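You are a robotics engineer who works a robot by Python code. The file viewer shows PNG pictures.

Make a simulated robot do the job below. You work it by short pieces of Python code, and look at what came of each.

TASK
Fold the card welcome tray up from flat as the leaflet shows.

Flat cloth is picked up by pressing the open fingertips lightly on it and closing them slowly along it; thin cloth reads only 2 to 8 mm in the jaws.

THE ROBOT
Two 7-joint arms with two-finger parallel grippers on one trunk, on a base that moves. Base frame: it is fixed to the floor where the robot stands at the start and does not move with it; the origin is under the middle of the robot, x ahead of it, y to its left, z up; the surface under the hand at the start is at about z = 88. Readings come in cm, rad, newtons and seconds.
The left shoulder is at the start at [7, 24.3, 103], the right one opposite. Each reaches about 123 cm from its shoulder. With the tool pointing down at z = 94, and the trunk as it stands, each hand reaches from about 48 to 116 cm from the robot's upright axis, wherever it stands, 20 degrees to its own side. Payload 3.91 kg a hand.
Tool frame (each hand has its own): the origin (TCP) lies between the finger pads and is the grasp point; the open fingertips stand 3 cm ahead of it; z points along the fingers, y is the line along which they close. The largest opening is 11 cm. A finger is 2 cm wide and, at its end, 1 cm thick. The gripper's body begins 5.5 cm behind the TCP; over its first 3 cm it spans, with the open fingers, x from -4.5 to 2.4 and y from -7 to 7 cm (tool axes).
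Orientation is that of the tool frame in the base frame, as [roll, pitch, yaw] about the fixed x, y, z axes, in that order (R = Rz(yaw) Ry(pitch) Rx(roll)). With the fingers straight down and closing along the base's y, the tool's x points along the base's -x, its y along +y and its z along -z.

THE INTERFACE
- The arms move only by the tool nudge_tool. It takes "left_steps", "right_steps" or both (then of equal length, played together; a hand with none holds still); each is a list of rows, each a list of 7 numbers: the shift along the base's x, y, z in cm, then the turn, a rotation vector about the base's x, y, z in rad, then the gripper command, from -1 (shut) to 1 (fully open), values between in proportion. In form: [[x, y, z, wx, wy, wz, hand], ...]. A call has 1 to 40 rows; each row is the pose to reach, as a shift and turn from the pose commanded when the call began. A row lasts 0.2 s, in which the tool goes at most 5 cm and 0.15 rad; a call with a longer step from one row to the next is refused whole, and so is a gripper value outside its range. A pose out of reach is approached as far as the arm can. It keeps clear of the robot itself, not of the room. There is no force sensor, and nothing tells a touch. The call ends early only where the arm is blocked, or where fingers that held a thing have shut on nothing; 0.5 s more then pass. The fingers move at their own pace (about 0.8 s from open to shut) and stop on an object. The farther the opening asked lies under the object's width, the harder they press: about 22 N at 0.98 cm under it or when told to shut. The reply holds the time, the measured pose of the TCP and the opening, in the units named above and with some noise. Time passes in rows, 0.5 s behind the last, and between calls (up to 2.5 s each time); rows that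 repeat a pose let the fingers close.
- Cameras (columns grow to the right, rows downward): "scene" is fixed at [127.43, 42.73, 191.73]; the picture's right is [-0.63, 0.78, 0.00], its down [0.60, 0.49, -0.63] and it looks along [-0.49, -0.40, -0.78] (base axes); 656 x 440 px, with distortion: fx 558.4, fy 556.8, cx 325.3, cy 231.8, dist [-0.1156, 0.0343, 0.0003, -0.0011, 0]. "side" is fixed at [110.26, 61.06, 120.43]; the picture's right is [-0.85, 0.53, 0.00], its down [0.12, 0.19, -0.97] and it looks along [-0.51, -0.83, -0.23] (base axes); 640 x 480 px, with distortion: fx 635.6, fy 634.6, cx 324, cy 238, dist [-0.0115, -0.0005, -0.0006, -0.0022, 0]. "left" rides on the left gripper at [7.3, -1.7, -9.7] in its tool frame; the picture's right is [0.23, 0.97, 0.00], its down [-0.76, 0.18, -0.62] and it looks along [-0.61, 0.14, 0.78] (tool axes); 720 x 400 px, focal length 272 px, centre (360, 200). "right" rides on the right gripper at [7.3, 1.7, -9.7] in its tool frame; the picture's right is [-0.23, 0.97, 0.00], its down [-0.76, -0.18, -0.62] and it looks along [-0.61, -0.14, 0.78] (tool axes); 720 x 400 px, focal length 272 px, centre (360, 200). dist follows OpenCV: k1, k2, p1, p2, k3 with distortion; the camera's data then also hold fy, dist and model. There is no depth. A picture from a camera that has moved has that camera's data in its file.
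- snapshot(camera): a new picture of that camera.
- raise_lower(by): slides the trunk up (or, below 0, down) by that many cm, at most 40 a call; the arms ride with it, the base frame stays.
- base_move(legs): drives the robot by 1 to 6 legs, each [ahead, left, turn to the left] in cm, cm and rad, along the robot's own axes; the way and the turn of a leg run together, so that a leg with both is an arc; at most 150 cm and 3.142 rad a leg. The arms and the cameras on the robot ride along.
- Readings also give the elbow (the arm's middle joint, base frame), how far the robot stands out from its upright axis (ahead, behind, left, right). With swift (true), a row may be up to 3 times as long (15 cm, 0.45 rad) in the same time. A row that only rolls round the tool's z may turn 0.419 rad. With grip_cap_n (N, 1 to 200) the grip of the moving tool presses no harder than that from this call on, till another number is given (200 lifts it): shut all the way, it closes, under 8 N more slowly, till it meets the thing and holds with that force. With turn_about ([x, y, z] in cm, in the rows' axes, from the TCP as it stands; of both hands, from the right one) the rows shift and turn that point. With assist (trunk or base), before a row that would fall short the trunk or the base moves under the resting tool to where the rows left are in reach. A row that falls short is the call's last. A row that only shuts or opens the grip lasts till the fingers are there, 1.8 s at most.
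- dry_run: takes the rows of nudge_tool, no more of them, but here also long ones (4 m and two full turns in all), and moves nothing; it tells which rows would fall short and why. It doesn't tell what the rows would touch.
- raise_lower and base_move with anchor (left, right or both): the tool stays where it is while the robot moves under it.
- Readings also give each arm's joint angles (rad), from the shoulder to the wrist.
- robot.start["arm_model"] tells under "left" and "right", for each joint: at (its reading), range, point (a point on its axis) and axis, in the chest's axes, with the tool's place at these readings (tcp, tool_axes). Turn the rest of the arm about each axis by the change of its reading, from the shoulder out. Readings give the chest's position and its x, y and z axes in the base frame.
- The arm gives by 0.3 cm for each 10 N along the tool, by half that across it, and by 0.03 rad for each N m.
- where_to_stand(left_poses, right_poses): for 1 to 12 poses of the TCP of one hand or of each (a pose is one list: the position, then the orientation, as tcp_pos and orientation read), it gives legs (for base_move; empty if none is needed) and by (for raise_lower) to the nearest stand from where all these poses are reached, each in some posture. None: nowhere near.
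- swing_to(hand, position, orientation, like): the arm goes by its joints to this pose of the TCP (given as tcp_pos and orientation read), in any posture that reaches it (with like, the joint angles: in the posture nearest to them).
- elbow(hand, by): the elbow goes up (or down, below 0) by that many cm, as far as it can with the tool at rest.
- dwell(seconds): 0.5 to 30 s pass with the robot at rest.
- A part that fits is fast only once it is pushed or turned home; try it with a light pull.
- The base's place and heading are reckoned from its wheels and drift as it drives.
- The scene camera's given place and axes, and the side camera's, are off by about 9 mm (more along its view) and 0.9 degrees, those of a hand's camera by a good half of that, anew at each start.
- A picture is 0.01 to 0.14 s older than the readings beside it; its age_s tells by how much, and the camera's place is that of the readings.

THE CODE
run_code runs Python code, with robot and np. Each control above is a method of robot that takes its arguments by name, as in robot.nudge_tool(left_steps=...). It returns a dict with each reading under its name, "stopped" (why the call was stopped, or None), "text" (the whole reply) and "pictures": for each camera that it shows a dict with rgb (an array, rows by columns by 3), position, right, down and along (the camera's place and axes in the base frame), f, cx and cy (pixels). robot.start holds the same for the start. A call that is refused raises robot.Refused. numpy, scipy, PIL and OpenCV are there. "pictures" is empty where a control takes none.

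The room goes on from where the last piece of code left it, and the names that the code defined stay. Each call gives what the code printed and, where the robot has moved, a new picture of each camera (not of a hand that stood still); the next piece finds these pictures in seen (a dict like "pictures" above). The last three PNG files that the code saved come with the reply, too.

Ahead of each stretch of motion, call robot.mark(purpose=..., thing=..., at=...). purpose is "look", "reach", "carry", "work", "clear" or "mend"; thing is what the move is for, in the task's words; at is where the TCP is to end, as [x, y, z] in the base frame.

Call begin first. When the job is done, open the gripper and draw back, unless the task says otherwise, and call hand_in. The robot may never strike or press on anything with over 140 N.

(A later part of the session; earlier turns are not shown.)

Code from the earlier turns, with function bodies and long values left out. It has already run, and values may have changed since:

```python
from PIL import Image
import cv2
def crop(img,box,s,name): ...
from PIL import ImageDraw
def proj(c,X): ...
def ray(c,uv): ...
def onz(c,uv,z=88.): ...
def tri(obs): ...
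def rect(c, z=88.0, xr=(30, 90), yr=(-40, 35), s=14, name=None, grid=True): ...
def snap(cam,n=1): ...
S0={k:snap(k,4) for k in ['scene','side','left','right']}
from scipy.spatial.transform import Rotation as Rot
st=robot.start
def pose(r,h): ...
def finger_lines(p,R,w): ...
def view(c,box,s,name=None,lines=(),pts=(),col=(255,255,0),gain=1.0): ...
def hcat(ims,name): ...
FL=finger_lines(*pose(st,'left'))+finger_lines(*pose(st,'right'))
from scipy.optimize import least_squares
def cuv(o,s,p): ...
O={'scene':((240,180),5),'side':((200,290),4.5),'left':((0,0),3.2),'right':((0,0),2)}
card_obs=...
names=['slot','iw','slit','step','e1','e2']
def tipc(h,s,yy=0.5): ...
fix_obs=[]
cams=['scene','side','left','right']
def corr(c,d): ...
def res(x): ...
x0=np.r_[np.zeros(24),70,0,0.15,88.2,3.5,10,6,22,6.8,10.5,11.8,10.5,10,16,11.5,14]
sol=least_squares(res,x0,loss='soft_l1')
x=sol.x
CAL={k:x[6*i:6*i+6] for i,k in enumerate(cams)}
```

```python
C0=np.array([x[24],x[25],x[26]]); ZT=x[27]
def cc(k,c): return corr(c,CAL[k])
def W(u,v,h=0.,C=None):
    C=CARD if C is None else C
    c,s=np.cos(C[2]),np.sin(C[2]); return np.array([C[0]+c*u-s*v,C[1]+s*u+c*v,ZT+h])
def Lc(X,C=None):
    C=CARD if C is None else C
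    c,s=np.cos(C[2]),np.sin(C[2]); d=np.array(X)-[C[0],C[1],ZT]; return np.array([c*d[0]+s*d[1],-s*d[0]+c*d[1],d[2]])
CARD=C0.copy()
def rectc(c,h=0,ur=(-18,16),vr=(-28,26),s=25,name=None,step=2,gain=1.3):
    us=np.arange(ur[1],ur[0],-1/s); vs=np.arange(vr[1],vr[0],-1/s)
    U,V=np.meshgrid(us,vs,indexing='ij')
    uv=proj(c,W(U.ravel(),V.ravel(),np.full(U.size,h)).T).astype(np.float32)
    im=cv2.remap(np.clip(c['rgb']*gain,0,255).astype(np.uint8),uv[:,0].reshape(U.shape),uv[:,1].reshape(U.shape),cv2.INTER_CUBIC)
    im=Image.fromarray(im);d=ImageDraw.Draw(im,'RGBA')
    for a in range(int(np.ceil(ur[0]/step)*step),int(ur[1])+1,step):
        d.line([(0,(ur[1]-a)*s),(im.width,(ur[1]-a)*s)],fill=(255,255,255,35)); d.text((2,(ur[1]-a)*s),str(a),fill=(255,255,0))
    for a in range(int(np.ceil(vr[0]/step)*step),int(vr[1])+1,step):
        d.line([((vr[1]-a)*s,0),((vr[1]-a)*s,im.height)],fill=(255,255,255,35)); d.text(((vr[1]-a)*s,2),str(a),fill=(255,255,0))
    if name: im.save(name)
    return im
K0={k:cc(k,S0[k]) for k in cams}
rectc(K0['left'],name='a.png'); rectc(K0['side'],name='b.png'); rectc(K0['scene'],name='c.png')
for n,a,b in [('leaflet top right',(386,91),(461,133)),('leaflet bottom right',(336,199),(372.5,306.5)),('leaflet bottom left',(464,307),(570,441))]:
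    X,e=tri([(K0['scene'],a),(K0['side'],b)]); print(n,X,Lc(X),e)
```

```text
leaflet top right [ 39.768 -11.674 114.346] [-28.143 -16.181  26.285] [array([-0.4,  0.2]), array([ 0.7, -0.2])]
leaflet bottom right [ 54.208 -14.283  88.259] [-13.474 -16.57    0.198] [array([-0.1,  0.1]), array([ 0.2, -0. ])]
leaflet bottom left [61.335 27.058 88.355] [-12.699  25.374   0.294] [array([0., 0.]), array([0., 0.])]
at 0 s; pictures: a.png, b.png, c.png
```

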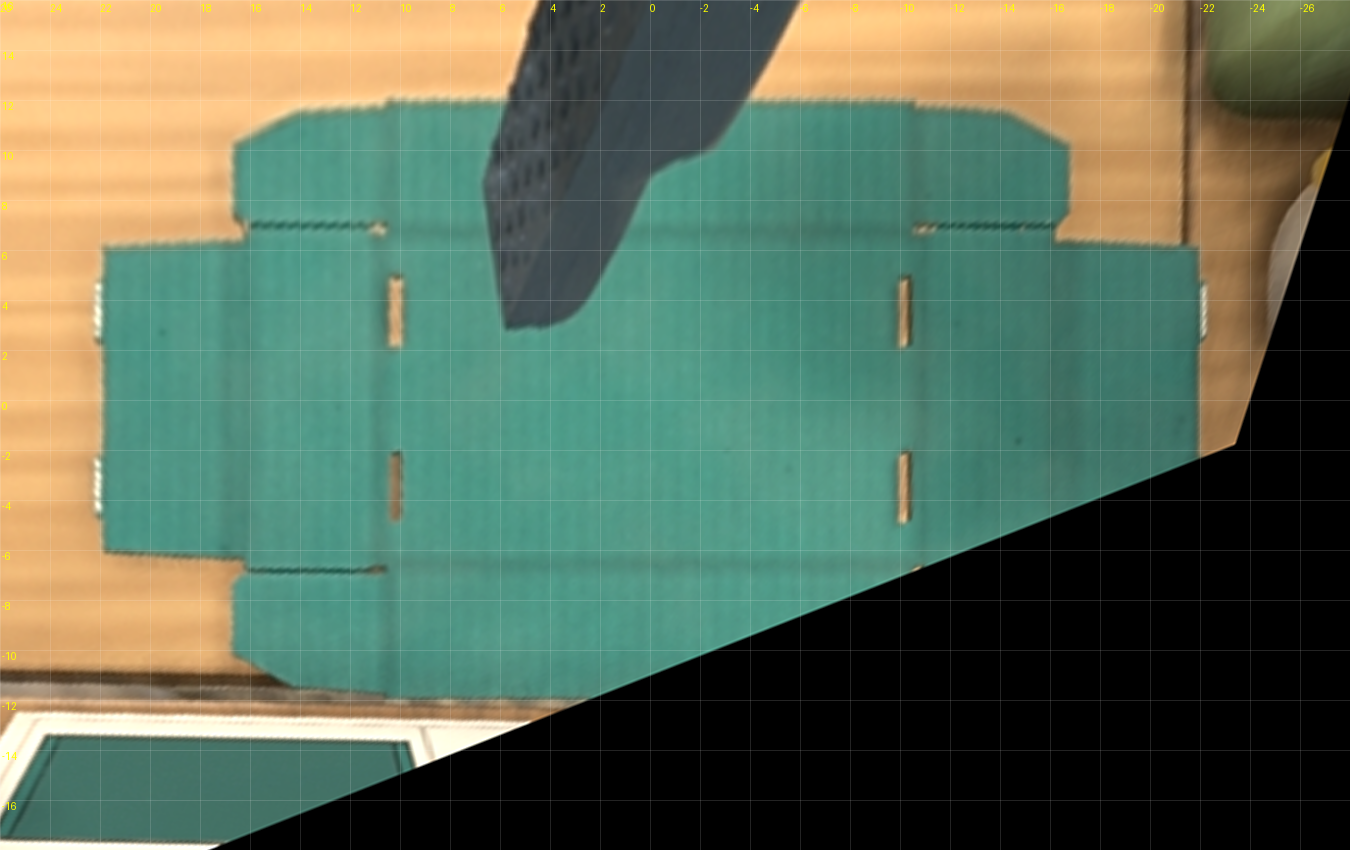

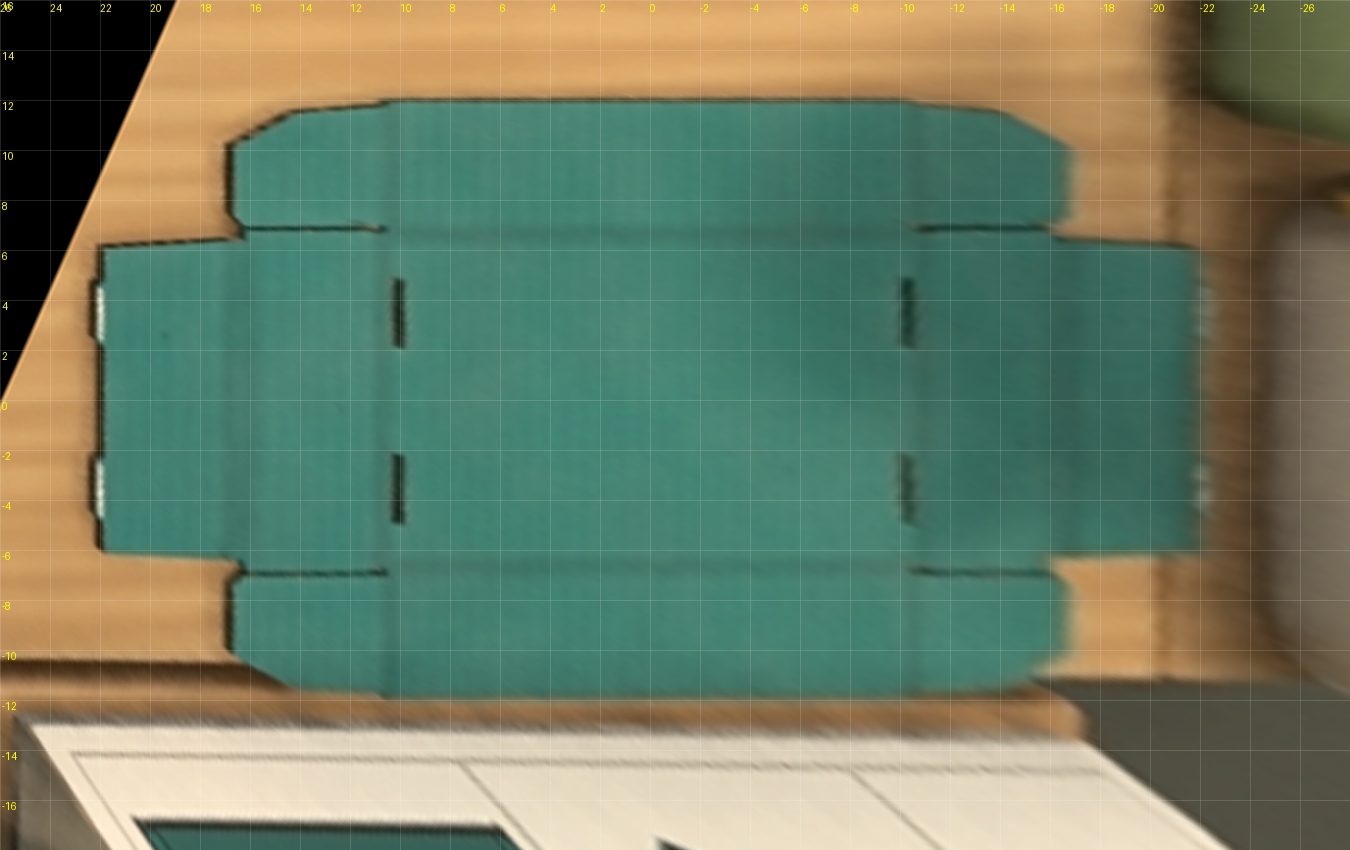

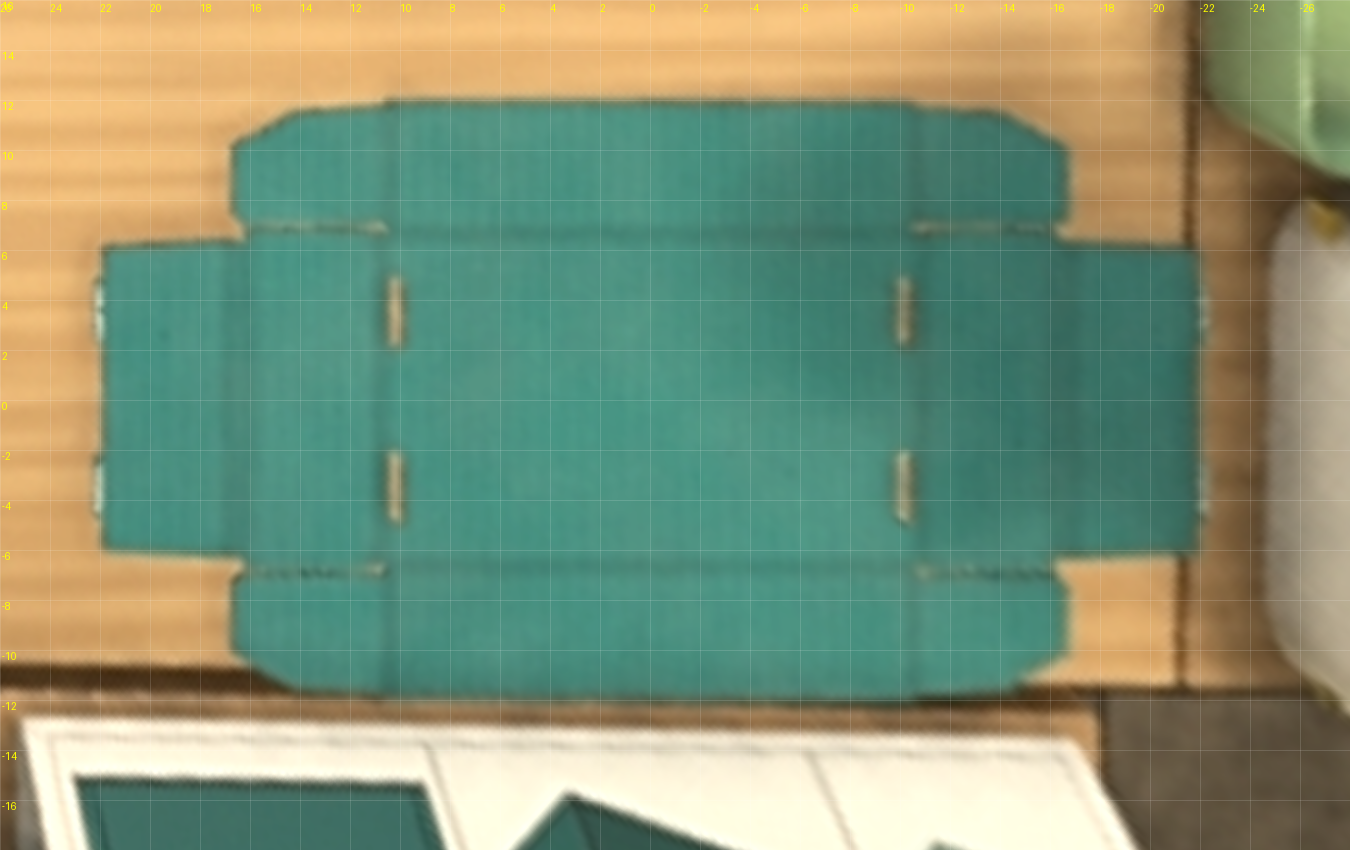

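```python
def boxl(p,R,lo,hi):
    c=[p+R@np.array([a,b,d]) for a in (lo[0],hi[0]) for b in (lo[1],hi[1]) for d in (lo[2],hi[2])]
    return [(c[i],c[j]) for i in range(8) for j in range(i+1,8) if bin(i^j).count('1')==1]
LL=[];pts=[]
for h in('left','right'):
    p,R,w=pose(st,h); LL+=finger_lines(p,R,w)+boxl(p,R,(-4.5,-7,-8.5),(2.4,7,-5.5)); pts+=[K0[h]['position'],p+R@[0,0,-19],p+R@[0,0,-13.5]]
hcat([view(K0['side'],(100,0,270,130),5,lines=LL,pts=pts,gain=1.7),view(K0['side'],(440,0,640,180),4,lines=LL,pts=pts,gain=1.7)],'a.png')
hcat([view(K0['scene'],(130,0,290,170),5,lines=LL,pts=pts,gain=1.5),view(K0['scene'],(400,70,560,245),5,lines=LL,pts=pts,gain=1.3)],'b.png')
RD=np.array([[-1,0,0],[0,1,0],[0,0,-1.]])
def ori(yaw=0,ru=0,rv=0,C=None):
    # tool orientation in card frame: first yaw (deg), then turn about card v, then about card u
    C=CARD if C is None else C
    return Rot.from_euler('z',C[2]).as_matrix()@Rot.from_euler('x',ru,degrees=True).as_matrix()@Rot.from_euler('y',rv,degrees=True).as_matrix()@Rot.from_euler('z',yaw,degrees=True).as_matrix()@RD
CMD={h:list(pose(st,h)) for h in('left','right')}
for h in CMD: CMD[h][1]=RD.copy(); CMD[h][2]=11.
def row(h,p,R,w):
    return [float(a) for a in np.r_[p-CMD[h][0],Rot.from_matrix(R@CMD[h][1].T).as_rotvec(),np.clip(w/5.5-1,-1,1)]]
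C1=np.r_[W(8,6)[:2],C0[2]]; print(C1)
def dry(L=None,R=None):
    kw={}
    if L is not None: kw['left_steps']=[row('left',*a) for a in L]
    if R is not None: kw['right_steps']=[row('right',*a) for a in R]
    r=robot.dry_run(**kw); print(r['text']); return r
hold=(W(0,3.5,3,C1),ori(),11)
for tilt,v in [(0,-9),(20,-9),(35,-7)]:
    R=ori(-90,tilt)
    r=dry([hold]*3,[(W(6.4,v,0,C1)-3*R[:,2]+[0,0,3],R,11),(W(0,v,3,C1)-3*R[:,2],R,11),(W(-6.4,v,0,C1)-3*R[:,2],R,11)])
print({k:v for k,v in r.items()})
```

```text
[78.857  4.769 -0.152]
right hand would fall short: row 2, 3 (row 2: the arm would meet the other arm; short by 2.0 cm and 0.0 rad; another posture of the arm reaches the last pose; with assist the robot looks for a place from which the rows are in reach)
every row is in reach
every row is in reach
{'stopped': None, 'text': 'every row is in reach', 'every row is in reach': '', 'pictures': {}}
at 0 s; pictures: scene, side, a.png, b.png
```

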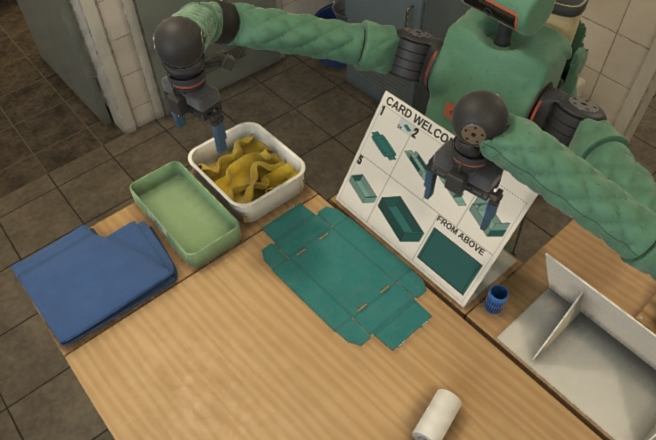

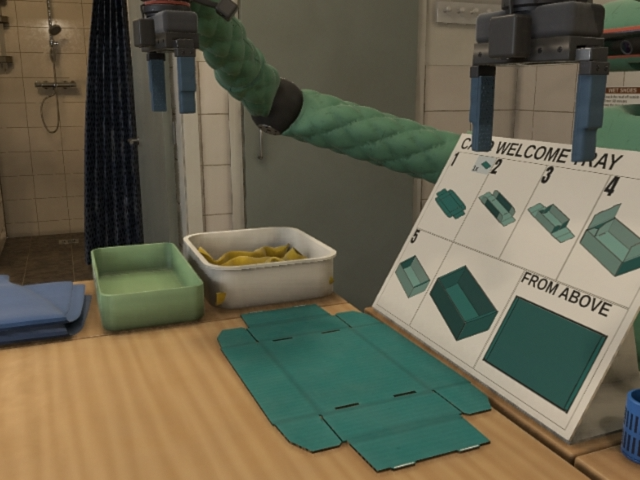

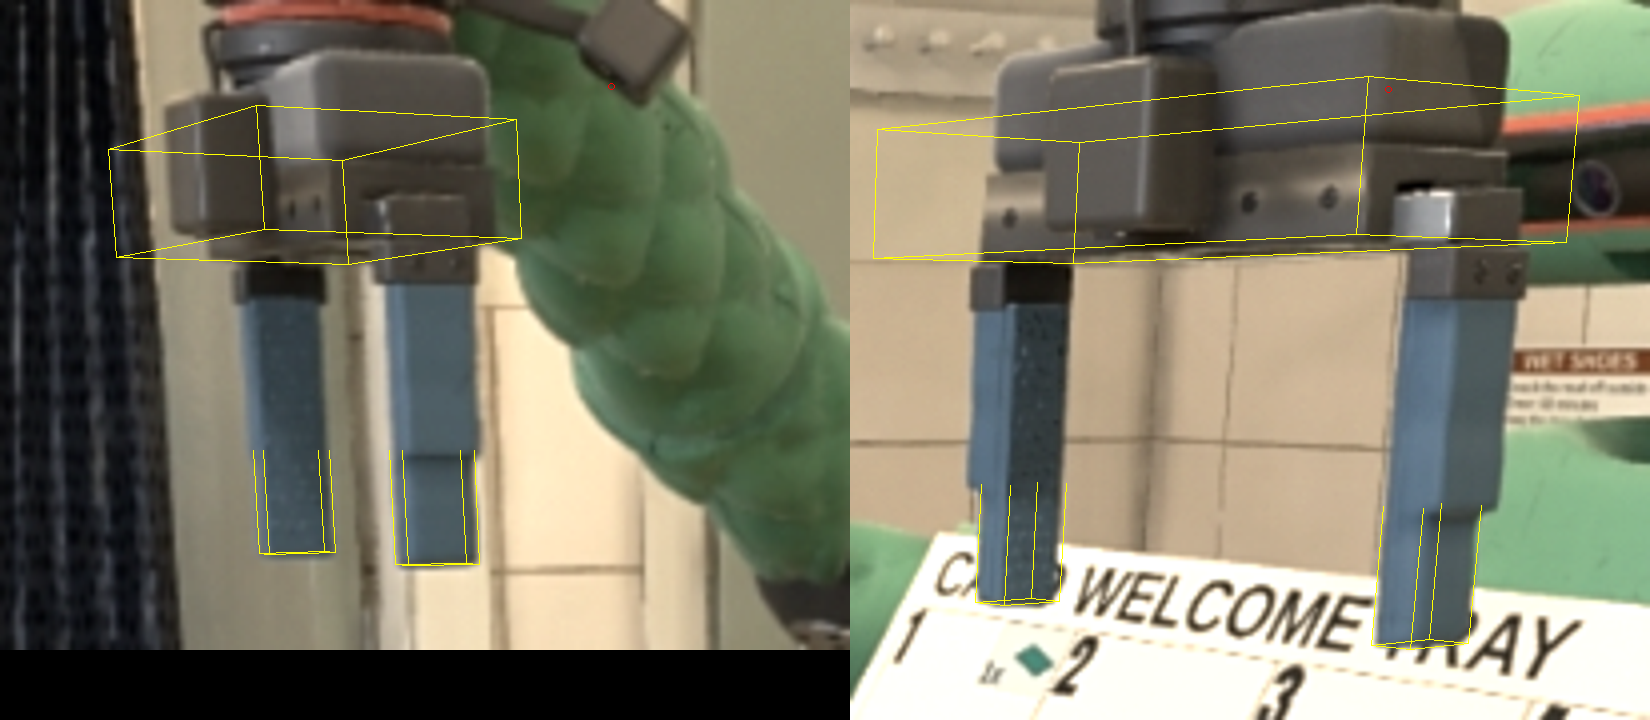

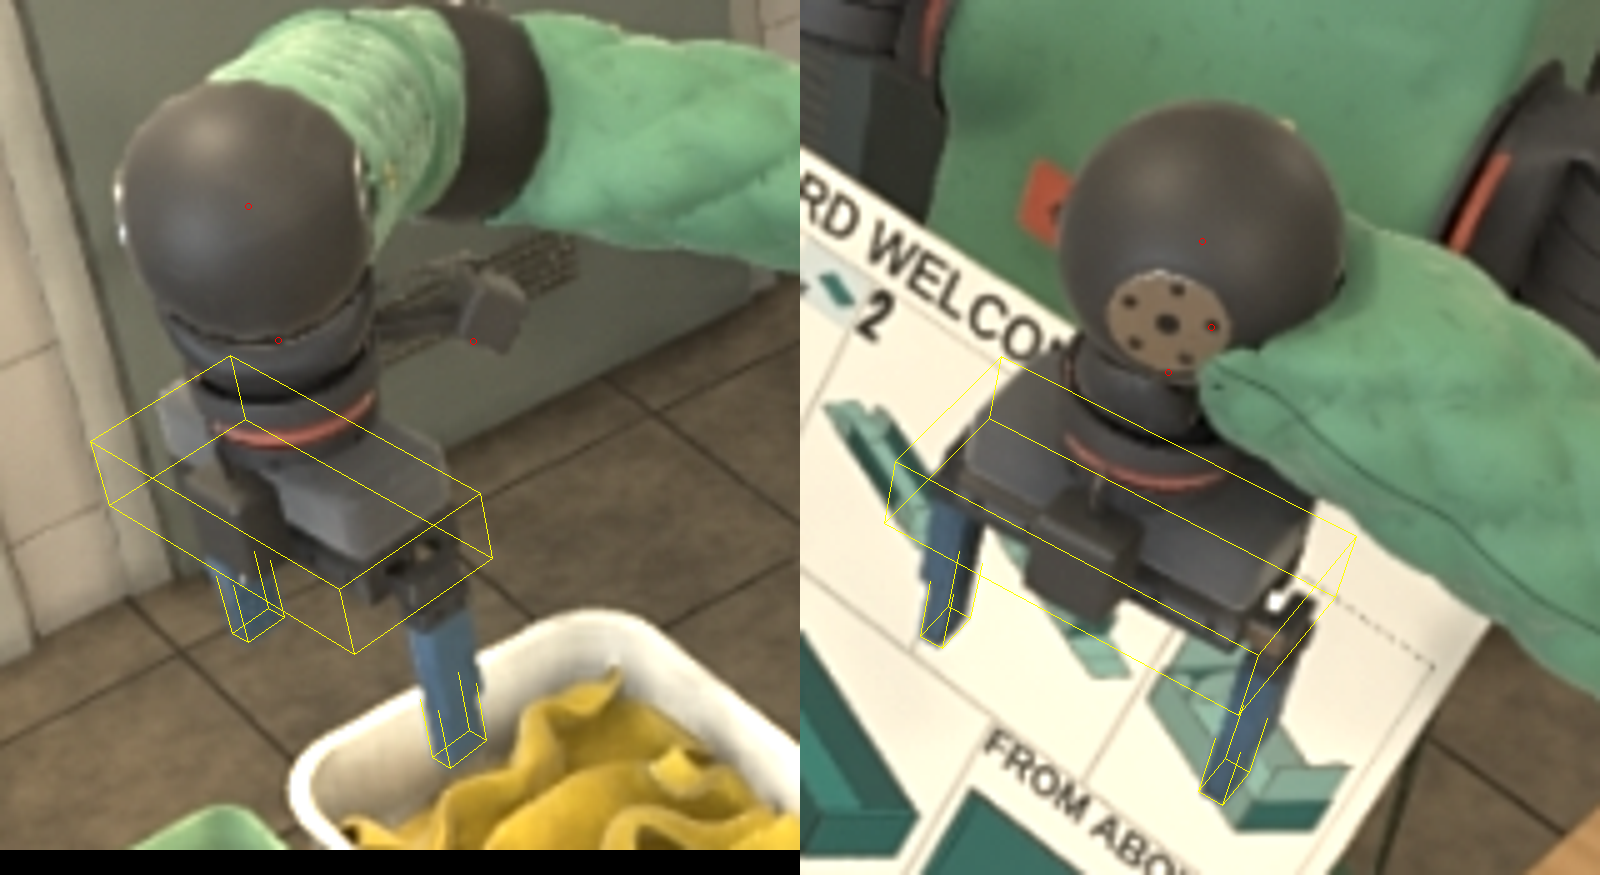

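```python
X,e=tri([(K0['scene'],(546,254)),(K0['left'],(650,188))]); print('sign top',X,e)
print('sign base',onz(K0['scene'],(548,289)),onz(K0['scene'],(499,337)))
print('roller',tri([(K0['scene'],(451,398)),(K0['left'],(422,206))]))
print('cup',tri([(K0['scene'],(498,293)),(K0['left'],(479,51))]))
print('green tub rim',tri([(K0['scene'],(239,230)),(K0['side'],(202,283))]),tri([(K0['scene'],(190,258)),(K0['side'],(100,293))]))
print('white tub rim',tri([(K0['scene'],(304,168)),(K0['side'],(335,253))]))
crop(S0['left']['rgb'],(560,0,720,220),5,'a.png')
crop(S0['scene']['rgb'],(330,80,550,320),4,'b.png')
```

```text
sign top [ 59.357  37.05  114.128] [array([-0.5,  0.2]), array([ 2.2, -0.1])]
sign base [45.062 39.601 88.   ] [62.822 36.66  88.   ]
roller (array([81.76 , 35.75 , 90.119]), [array([-1.3, -0.2]), array([ 1.4, -0.1])])
cup (array([56.862, 31.894, 93.301]), [array([ 0.8, -0.1]), array([-1.7,  0.5])])
green tub rim (array([ 78.962, -22.334,  93.849]), [array([ 1.7, -1.3]), array([-3.1,  1.2])]) (array([ 91.985, -25.033,  94.042]), [array([ 0.1, -0.1]), array([-0.2,  0.1])])
white tub rim (array([ 55.663, -23.063,  94.986]), [array([ 0.7, -0.4]), array([-1.1,  0.4])])
at 0 s; pictures: a.png, b.png
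```

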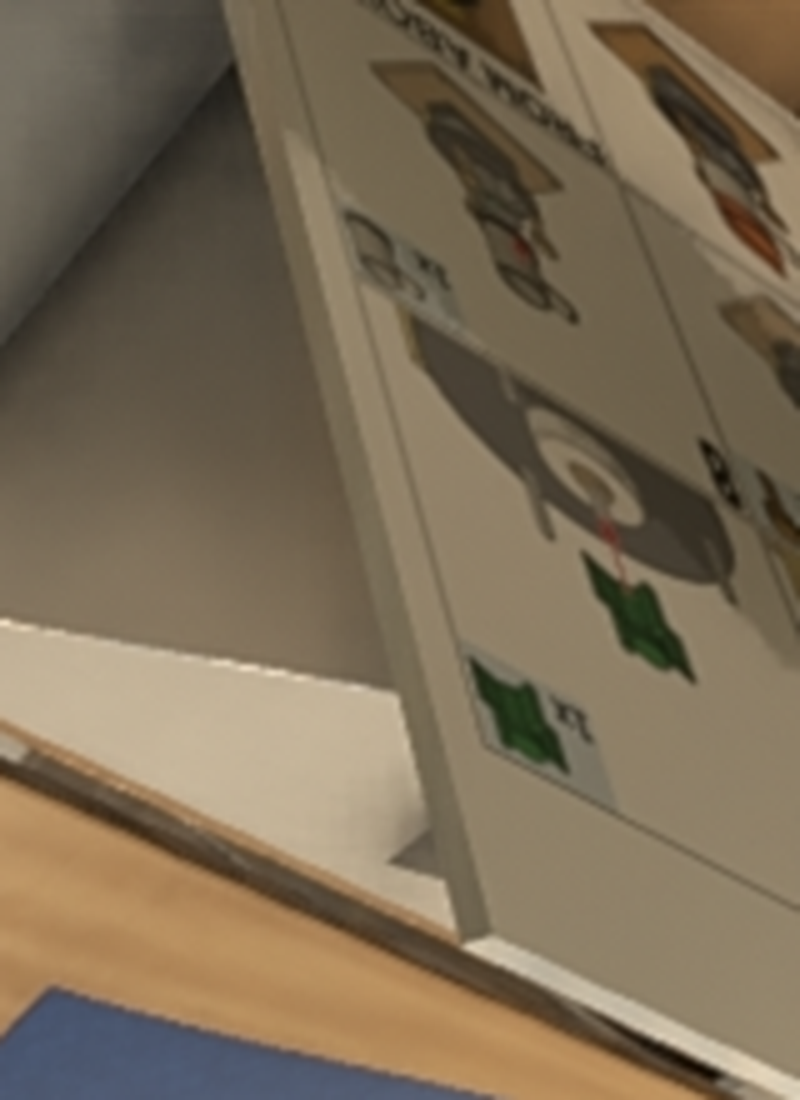

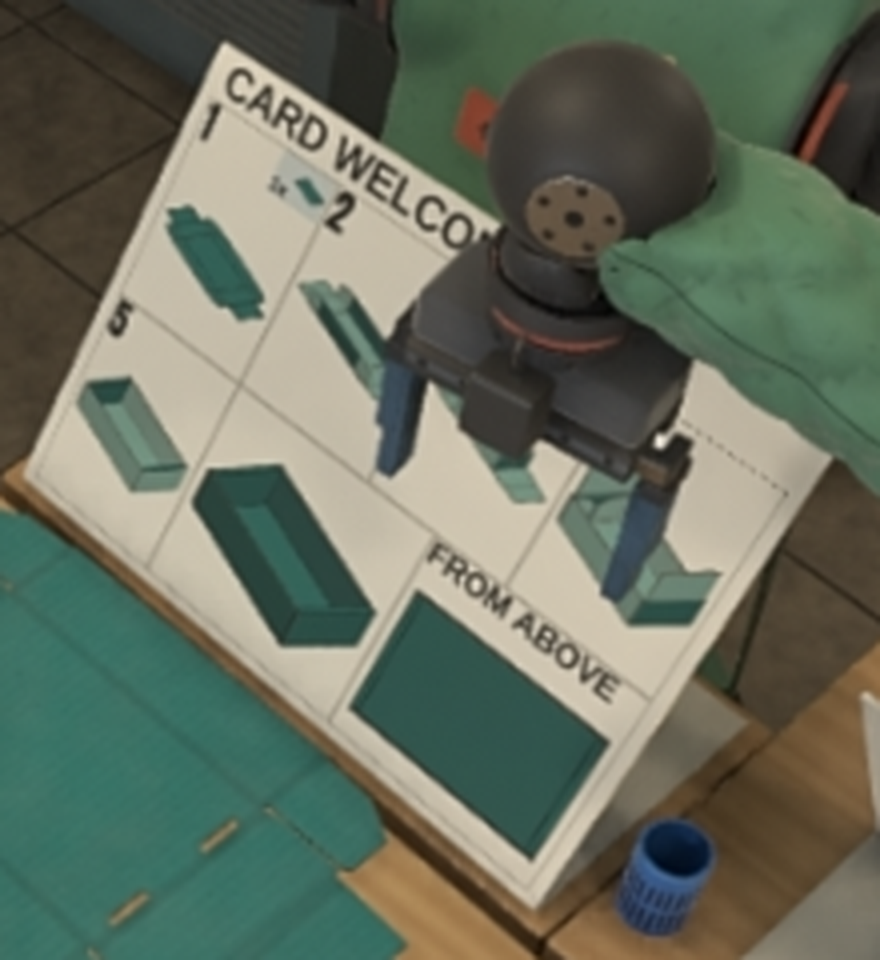

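```python
AM=st['arm_model']
def fk(h,q,cp,cA):
    m=AM[h]; R=np.eye(3); t=np.zeros(3); pts=[];axs=[]
    for i in range(7):
        p=np.array(m['point'][i]); a=np.array(m['axis'][i]); pts.append(R@p+t); axs.append(R@a)
        Ri=Rot.from_rotvec(a/np.linalg.norm(a)*(q[i]-m['at'][i])).as_matrix(); t=t+R@(p-Ri@p); R=R@Ri
    B=np.array(cA).T
    return cp+B@(R@m['tcp']+t),B@R@np.array(m['tool_axes']).T,np.array([cp+B@p for p in pts]),np.array([B@a for a in axs])
def ik(h,q,cp,cA,p,R):
    q=np.array(q,float); rg=np.array(AM[h]['range'])
    for it in range(400):
        t,Rt,pts,axs=fk(h,q,cp,cA); e=np.r_[(p-t)/50,Rot.from_matrix(R@Rt.T).as_rotvec()]
        if np.linalg.norm(e)<1e-4: break
        J=np.vstack([np.cross(axs,t-pts).T/50,axs.T]); e=e*min(1,0.03/np.linalg.norm(e))
        dq=np.linalg.pinv(J)@e; bad=((q+dq<rg[:,0])|(q+dq>rg[:,1]))
        if bad.any(): J[:,bad]=0; dq=np.linalg.pinv(J)@e
        q=np.clip(q+dq,rg[:,0],rg[:,1])
    return q,pts
SIGNS=np.vstack([np.linspace([39.8,-11.7,114.3],[46.9,29.7,114.3],30),np.linspace([59.4,37,114.2],[66.5,78.4,114.2],30)])
def clear(pts):
    A=np.vstack([np.linspace(pts[1],pts[3],30),np.linspace(pts[3],pts[5],30)])
    return np.linalg.norm(A[:,None]-SIGNS[None],axis=2).min()
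cp=np.array(st['chest position']);cA=st['chest axes']
print(clear(fk('left',st['left_joint angles'],cp,cA)[2]))
for up in (20,30,36):
    for h,tg in [('left',[(W(0,3.5,3),ori()),hold[:2],(W(0,20,3,C1),ori()),(W(0,22,4,C1),ori(0,-40))]),('right',[(W(6,-10,3,C1),ori(-90,20)),(W(-6,-10,3,C1),ori(-90,20)),(W(0,-22,4,C1),ori(0,40))])]:
        q=st[h+'_joint angles']
        for p,R in tg:
            q,pts=ik(h,q,cp+[0,0,up],cA,p,R); print(up,h,q,pts[3],round(clear(pts),1))
```

```text
13.687984893493852
20 left [ 1.334  0.571 -1.528  1.864 -1.786  1.546 -2.003] [ 53.282  50.455 112.107] 3.0
20 left [ 1.352  0.58  -1.515  1.674 -1.76   1.526 -2.2  ] [ 53.27   50.842 113.021] 2.0
20 left [ 1.35   0.789 -1.502  1.654 -1.733  1.496 -2.427] [ 46.89   60.076 114.418] 1.7
20 left [ 1.143  0.89  -1.248  1.537 -1.184  1.263 -2.799] [ 41.034  64.122 108.893] 6.4
20 right [ 1.411  0.615 -1.608  1.612 -1.556  1.13  -0.453] [ 52.773 -52.343 115.558] 28.4
20 right [ 1.41   0.695 -1.644  1.908 -1.675  1.104 -0.212] [ 50.356 -55.982 115.774] 27.8
20 right [ 1.291  0.945 -1.522  1.846 -1.351  0.858 -2.263] [ 40.458 -65.831 113.679] 34.0
30 left [ 1.236  0.553 -1.587  1.797 -1.893  1.449 -2.028] [ 52.358  49.585 117.283] 2.3
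30 left [ 1.259  0.556 -1.566  1.608 -1.843  1.422 -2.223] [ 52.664  49.731 118.439] 2.0
30 left [ 1.26   0.759 -1.553  1.588 -1.802  1.38  -2.445] [ 46.901  58.834 120.382] 2.1
30 left [ 1.054  0.85  -1.283  1.456 -1.208  1.185 -2.901] [ 40.94   62.624 115.065] 3.2
30 right [ 1.297  0.586 -1.626  1.541 -1.63   1.047 -0.494] [ 52.375 -50.993 120.165] 30.4
30 right [ 1.286  0.67  -1.673  1.836 -1.781  1.025 -0.241] [ 49.848 -54.863 120.166] 27.4
30 right [ 1.205  0.906 -1.587  1.766 -1.371  0.752 -2.353] [ 40.925 -64.452 120.043] 36.5
36 left [ 1.179  0.535 -1.619  1.739 -1.95   1.389 -2.047] [ 51.743  48.728 120.444] 4.2
36 left [ 1.205  0.534 -1.594  1.55  -1.886  1.359 -2.241] [ 52.269  48.679 121.688] 4.2
36 left [ 1.207  0.731 -1.58   1.529 -1.837  1.311 -2.46 ] [ 46.992  57.687 123.855] 4.0
36 left [ 1.002  0.816 -1.296  1.388 -1.217  1.147 -2.969] [ 41.03   61.261 118.566] 1.5
36 right [ 1.23   0.561 -1.634  1.479 -1.664  0.998 -0.528] [ 52.024 -49.795 122.919] 32.0
36 right [ 1.214  0.648 -1.686  1.776 -1.834  0.975 -0.267] [ 49.4   -53.883 122.833] 27.1
36 right [ 1.148  0.874 -1.613  1.701 -1.367  0.696 -2.419] [ 41.261 -63.252 123.518] 36.7
at 0 s; pictures: none, as the robot has not moved
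```

```python
def elbow_sim(h,q,cp,cA,by):
    q=np.array(q); p,R,pts,_=fk(h,q,cp,cA); z0=pts[3][2]; rg=np.array(AM[h]['range'])
    for i in range(300):
        t,Rt,pts,axs=fk(h,q,cp,cA)
        if pts[3][2]-z0>=by: break
        J=np.vstack([np.cross(axs,t-pts).T/50,axs.T]); n=np.linalg.svd(J)[2][-1]
        if fk(h,q+0.01*n,cp,cA)[2][3][2]<pts[3][2]: n=-n
        q2=q+0.01*n
        if ((q2<rg[:,0])|(q2>rg[:,1])).any(): break
        q,pts=ik(h,q2,cp,cA,p,R)
    return q,pts
for up,by in ((30,15),(30,22),(36,15),(36,22)):
    h='left'; p,R,_=pose(st,h); q=st['left_joint angles']
    for s in np.linspace(0,up,7): q,pts=ik(h,q,cp+[0,0,s],cA,p,R)
    print('anch',up,q,pts[3],clear(pts))
    q,pts=elbow_sim(h,q,cp+[0,0,up],cA,by); print('elb',q,pts[3],clear(pts))
    for p,R in [(W(0,3.5,3),ori()),hold[:2],(W(0,20,3,C1),ori()),(W(0,22,4,C1),ori(0,-40)),(W(0,10,8,C1),ori(0,25))]:
        q,pts=ik(h,q,cp+[0,0,up],cA,p,R); print('   ',q,pts[3],round(clear(pts),1))
```

```text
anch 30 [ 1.471  0.926 -1.376  2.189 -1.552  1.7   -1.882] [ 42.4    65.349 130.282] 20.784854971113774
elb [ 1.953  0.899 -1.94   2.189 -1.413  1.386 -1.909] [ 41.307  64.515 145.415] 25.7026395314566
    [ 1.583  0.478 -2.035  1.797 -1.669  1.122 -1.956] [ 56.632  46.271 132.061] 11.8
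    [ 1.573  0.495 -2.016  1.608 -1.587  1.126 -2.178] [ 56.258  47.07  131.584] 11.6
    [ 1.588  0.702 -2.041  1.588 -1.564  1.112 -2.413] [ 50.536  56.713 132.166] 9.1
    [ 1.317  0.865 -1.69   1.456 -0.969  1.021 -2.998] [ 43.634  63.097 123.147] 1.6
    [ 1.699  0.441 -2.137  1.63  -1.712  1.429 -2.085] [ 57.158  44.587 137.544] 16.8
anch 30 [ 1.471  0.926 -1.376  2.189 -1.552  1.7   -1.882] [ 42.4    65.349 130.282] 20.784854971113774
elb [ 2.144  0.834 -2.171  2.189 -1.34   1.238 -1.939] [ 40.645  62.316 152.294] 27.25647726621688
    [ 1.713  0.406 -2.211  1.797 -1.566  0.974 -1.948] [ 57.736  42.955 138.1  ] 16.3
    [ 1.686  0.436 -2.189  1.608 -1.471  1.    -2.184] [ 57.301  44.394 136.727] 15.3
    [ 1.704  0.645 -2.227  1.588 -1.455  0.997 -2.421] [ 51.976  54.47  136.823] 11.6
    [ 1.309  0.866 -1.677  1.456 -0.977  1.026 -2.994] [ 43.544  63.116 122.898] 1.5
    [ 1.689  0.447 -2.123  1.63  -1.722  1.44  -2.087] [ 57.094  44.836 137.092] 16.5
anch 36 [ 1.401  0.93  -1.424  2.19  -1.646  1.639 -1.89 ] [ 41.919  65.499 133.677] 22.07606088586477
elb [ 1.876  0.891 -1.98   2.19  -1.509  1.325 -1.888] [ 42.463  64.252 148.705] 26.438789119395878
    [ 1.507  0.456 -2.055  1.739 -1.728  1.078 -1.957] [ 56.872  45.18  134.202] 13.4
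    [ 1.499  0.47  -2.031  1.55  -1.632  1.077 -2.184] [ 56.549  45.866 133.907] 13.2
    [ 1.514  0.673 -2.051  1.529 -1.599  1.053 -2.419] [ 51.264  55.437 134.845] 10.5
    [ 1.1    0.829 -1.457  1.388 -1.119  1.079 -3.001] [ 42.263  61.705 121.681] 1.0
    [ 1.46   0.492 -1.906  1.579 -1.92   1.554 -2.119] [ 55.969  46.758 132.407] 13.1
anch 36 [ 1.401  0.93  -1.424  2.19  -1.646  1.639 -1.89 ] [ 41.919  65.499 133.677] 22.07606088586477
elb [ 2.065  0.819 -2.21   2.19  -1.438  1.172 -1.904] [ 42.547  61.806 155.702] 27.43032385716781
    [ 1.63   0.384 -2.229  1.739 -1.627  0.935 -1.939] [ 58.372  41.836 139.879] 17.7
    [ 1.606  0.412 -2.201  1.55  -1.516  0.956 -2.184] [ 57.887  43.209 138.712] 16.7
    [ 1.622  0.617 -2.232  1.529 -1.489  0.943 -2.422] [ 52.945  53.215 139.16 ] 12.8
    [ 1.067  0.826 -1.403  1.388 -1.152  1.101 -2.989] [ 41.847  61.599 120.649] 0.9
    [ 1.421  0.502 -1.849  1.579 -1.955  1.59  -2.133] [ 55.495  47.23  130.761] 11.9
at 0 s; pictures: none, as the robot has not moved
```

```python
def show(r):
    print('stopped:',r['stopped'],'t',r.get('time'))
    for h in('left','right'):
        p,R,w=pose(r,h); e=Rot.from_matrix(R@CMD[h][1].T).as_rotvec()
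        pts=fk(h,r[h+'_joint angles'],np.array(r['chest position']),r['chest axes'])[2]
        print(h,'tcp',p,'err',p-CMD[h][0],e,'w',w,'tip(card)',Lc(p+3*R[:,2]),'\n    q',np.array(r[h+'_joint angles']),'elbow',r[h+'_elbow'],'signclear %.1f'%clear(pts))
robot.mark(purpose='reach',thing='card welcome tray (posture to reach over the leaflet)',at=[float(a) for a in W(0,3.5,3)])
r=robot.raise_lower(by=36,anchor='both'); show(r)
if not r['stopped']:
    r=robot.elbow(hand='left',by=float(np.clip(154-r['left_elbow'][2],0,25))); show(r)
print(r['text']); LAST=r
```

```text
stopped: None t 6.0
left tcp [ 61.16  19.37 117.73] err [ 0.04 -0.02  0.01] [0.002 0.002 0.002] w 11.01 tip(card) [-11.713  17.752  26.669] 
    q [ 1.4    0.941 -1.412  2.217 -1.646  1.646 -1.876] elbow [41.4, 65.6, 133.87] signclear 22.6
right tcp [ 78.92 -29.58 120.78] err [-0.11 -0.13 -0.05] [-0.001  0.001  0.001] w 10.99 tip(card) [ 13.269 -27.945  29.719] 
    q [ 1.559  0.922 -1.527  1.789 -1.576  1.6   -2.274] elbow [42.68, -65.11, 138.97] signclear 41.0
stopped: None t 8.5
left tcp [ 61.17  19.37 117.76] err [ 0.05 -0.02  0.04] [0.001 0.002 0.002] w 11.01 tip(card) [-11.703  17.75   26.699] 
    q [ 2.032  0.853 -2.15   2.217 -1.463  1.218 -1.883] elbow [41.68, 63.19, 154.21] signclear 27.4
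right tcp [ 78.92 -29.56 120.83] err [-0.11 -0.11  0.  ] [-0.001  0.001  0.001] w 10.99 tip(card) [ 13.266 -27.925  29.769] 
    q [ 1.559  0.922 -1.524  1.791 -1.576  1.604 -2.272] elbow [42.44, -64.72, 138.94] signclear 41.0
time: 8.5
left_tcp_pos: [61.17, 19.37, 117.76]
left_orientation: [3.141, -0.002, -3.14]
left_gripper_width: 11.01
left_joint angles: [2.032, 0.853, -2.15, 2.217, -1.463, 1.218, -1.883]
left_elbow: [41.68, 63.19, 154.21]
right_tcp_pos: [78.92, -29.56, 120.83]
right_orientation: [-3.141, -0.001, -3.141]
right_gripper_width: 10.99
right_joint angles: [1.559, 0.922, -1.524, 1.791, -1.576, 1.604, -2.272]
right_elbow: [42.44, -64.72, 138.94]
trunk travel left (down, up): [-83.5, 10.5]
robot x, y, heading: [-0.23, 0.0, -0.004]
stands out: [84.8, 27.0, 72.2, 73.7]
chest position: [1.33, -0.02, 138.94]
chest axes: [[1.0, 0.0001, -0.0094], [-0.0001, 1.0, 0.0005], [0.0094, -0.0005, 1.0]]
at 8 s; pictures: scene, side
```

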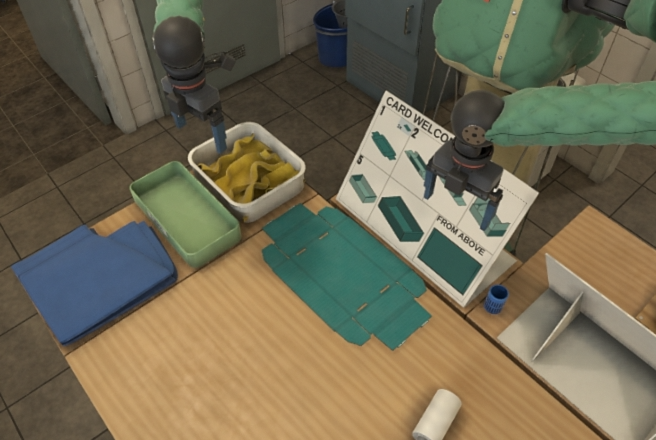

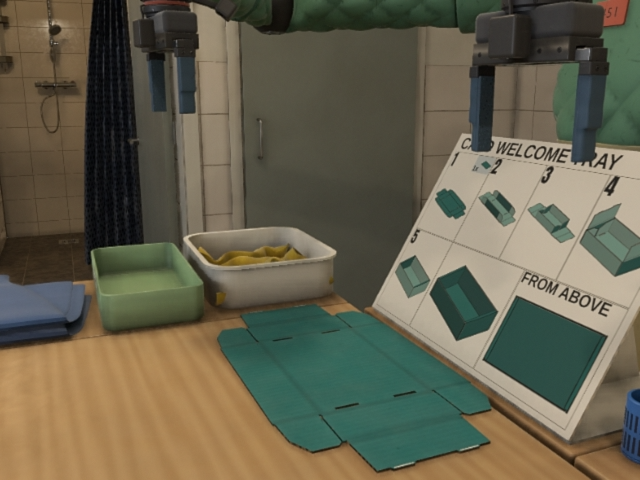

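```python
from scipy.interpolate import PchipInterpolator
def sync(r,hs=('left','right')):
    for h in hs:
        p,R,w=pose(r,h); CMD[h][0]=p; CMD[h][1]=R
sync(LAST)
def tipof(h): return CMD[h][0]+3*CMD[h][1][:,2]
def path(h,keys,ease=True):
    """keys: (tip position, R, opening, rows since last key); smooth rows through them"""
    R0=CMD[h][1]; T=[0]; Y=[np.r_[tipof(h),0,0,0,CMD[h][2]]]
    for p,R,w,n in keys:
        T.append(T[-1]+n); Y.append(np.r_[p,Rot.from_matrix(R@R0.T).as_rotvec(),w])
    T=np.array(T,float);Y=np.array(Y);N=int(round(T[-1]))
    if ease: f=PchipInterpolator(np.r_[-1,T,N+1],np.vstack([Y[0],Y,Y[-1]]))
    else: f=lambda t:np.array([np.interp(t,T,Y[:,j]) for j in range(7)])
    out=[]
    for t in range(1,N+1):
        y=f(t); R=Rot.from_rotvec(y[3:6]).as_matrix()@R0; out.append((y[:3]-3*R[:,2],R,float(y[6])))
    return out
def simclear(L):
    q=LAST['left_joint angles']; m=99
    for p,R,w in L[::3]+L[-1:]:
        q,pts=ik('left',q,np.array(LAST['chest position']),LAST['chest axes'],p,R); m=min(m,clear(pts))
    return m
HIST=[]
def go(L=None,R=None,check=True,**kw):
    global LAST
    n=max(len(a) for a in (L,R) if a is not None)
    if L is not None: L=L+[L[-1]]*(n-len(L)); kw['left_steps']=[row('left',*a) for a in L]; assert simclear(L)>8,'sign'
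    if R is not None: R=R+[R[-1]]*(n-len(R)); kw['right_steps']=[row('right',*a) for a in R]
    if check:
        t=robot.dry_run(**{k:v for k,v in kw.items() if k.endswith('steps')})['text']
        assert t.startswith('every row'),t
    r=robot.nudge_tool(**kw)
    if L is not None: CMD['left']=list(L[-1])
    if R is not None: CMD['right']=list(R[-1])
    LAST=r; HIST.append(r); show(r)
    if r['stopped']: print(r['text']); raise RuntimeError('stopped')
    return r
def mark(purpose,thing,rows): robot.mark(purpose=purpose,thing=thing,at=[float(a) for a in rows[-1][0]])
L=path('left',[(W(-0.5,4,12),ori(),11,8),(W(0,3,1.0),ori(),11,6)])
mark('reach','card welcome tray (its floor)',L); r=go(L)
print(r['pictures'].keys())
S1={k:snap(k,3) for k in ['scene','side','left']}; R1=r
FL=finger_lines(*pose(r,'left'))
view(cc('side',S1['side']),(270,280,450,440),7,'a.png',lines=FL,gain=1.5)
rectc(cc('left',S1['left']),name='b.png')
view(cc('left',S1['left']),(0,0,720,260),2.5,'c.png',gain=1.4);
```

```text
stopped: None t 12.4
left tcp [70.4   3.05 92.12] err [-0.094  0.033  0.059] [-0.001  0.003 -0.001] w 11.01 tip(card) [-0.107  3.013  1.059] 
    q [ 1.628  0.414 -2.185  1.785 -1.658  0.979 -1.913] elbow [57.86, 43.14, 140.04] signclear 17.9
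right tcp [ 78.9  -29.62 120.83] err [-0.02 -0.06  0.  ] [0. 0. 0.] w 10.99 tip(card) [ 13.255 -27.987  29.769] 
    q [ 1.559  0.922 -1.524  1.794 -1.576  1.606 -2.269] elbow [42.65, -65.26, 138.81] signclear 41.1
dict_keys([])
at 12 s; pictures: scene, left, side, a.png, b.png, c.png
```

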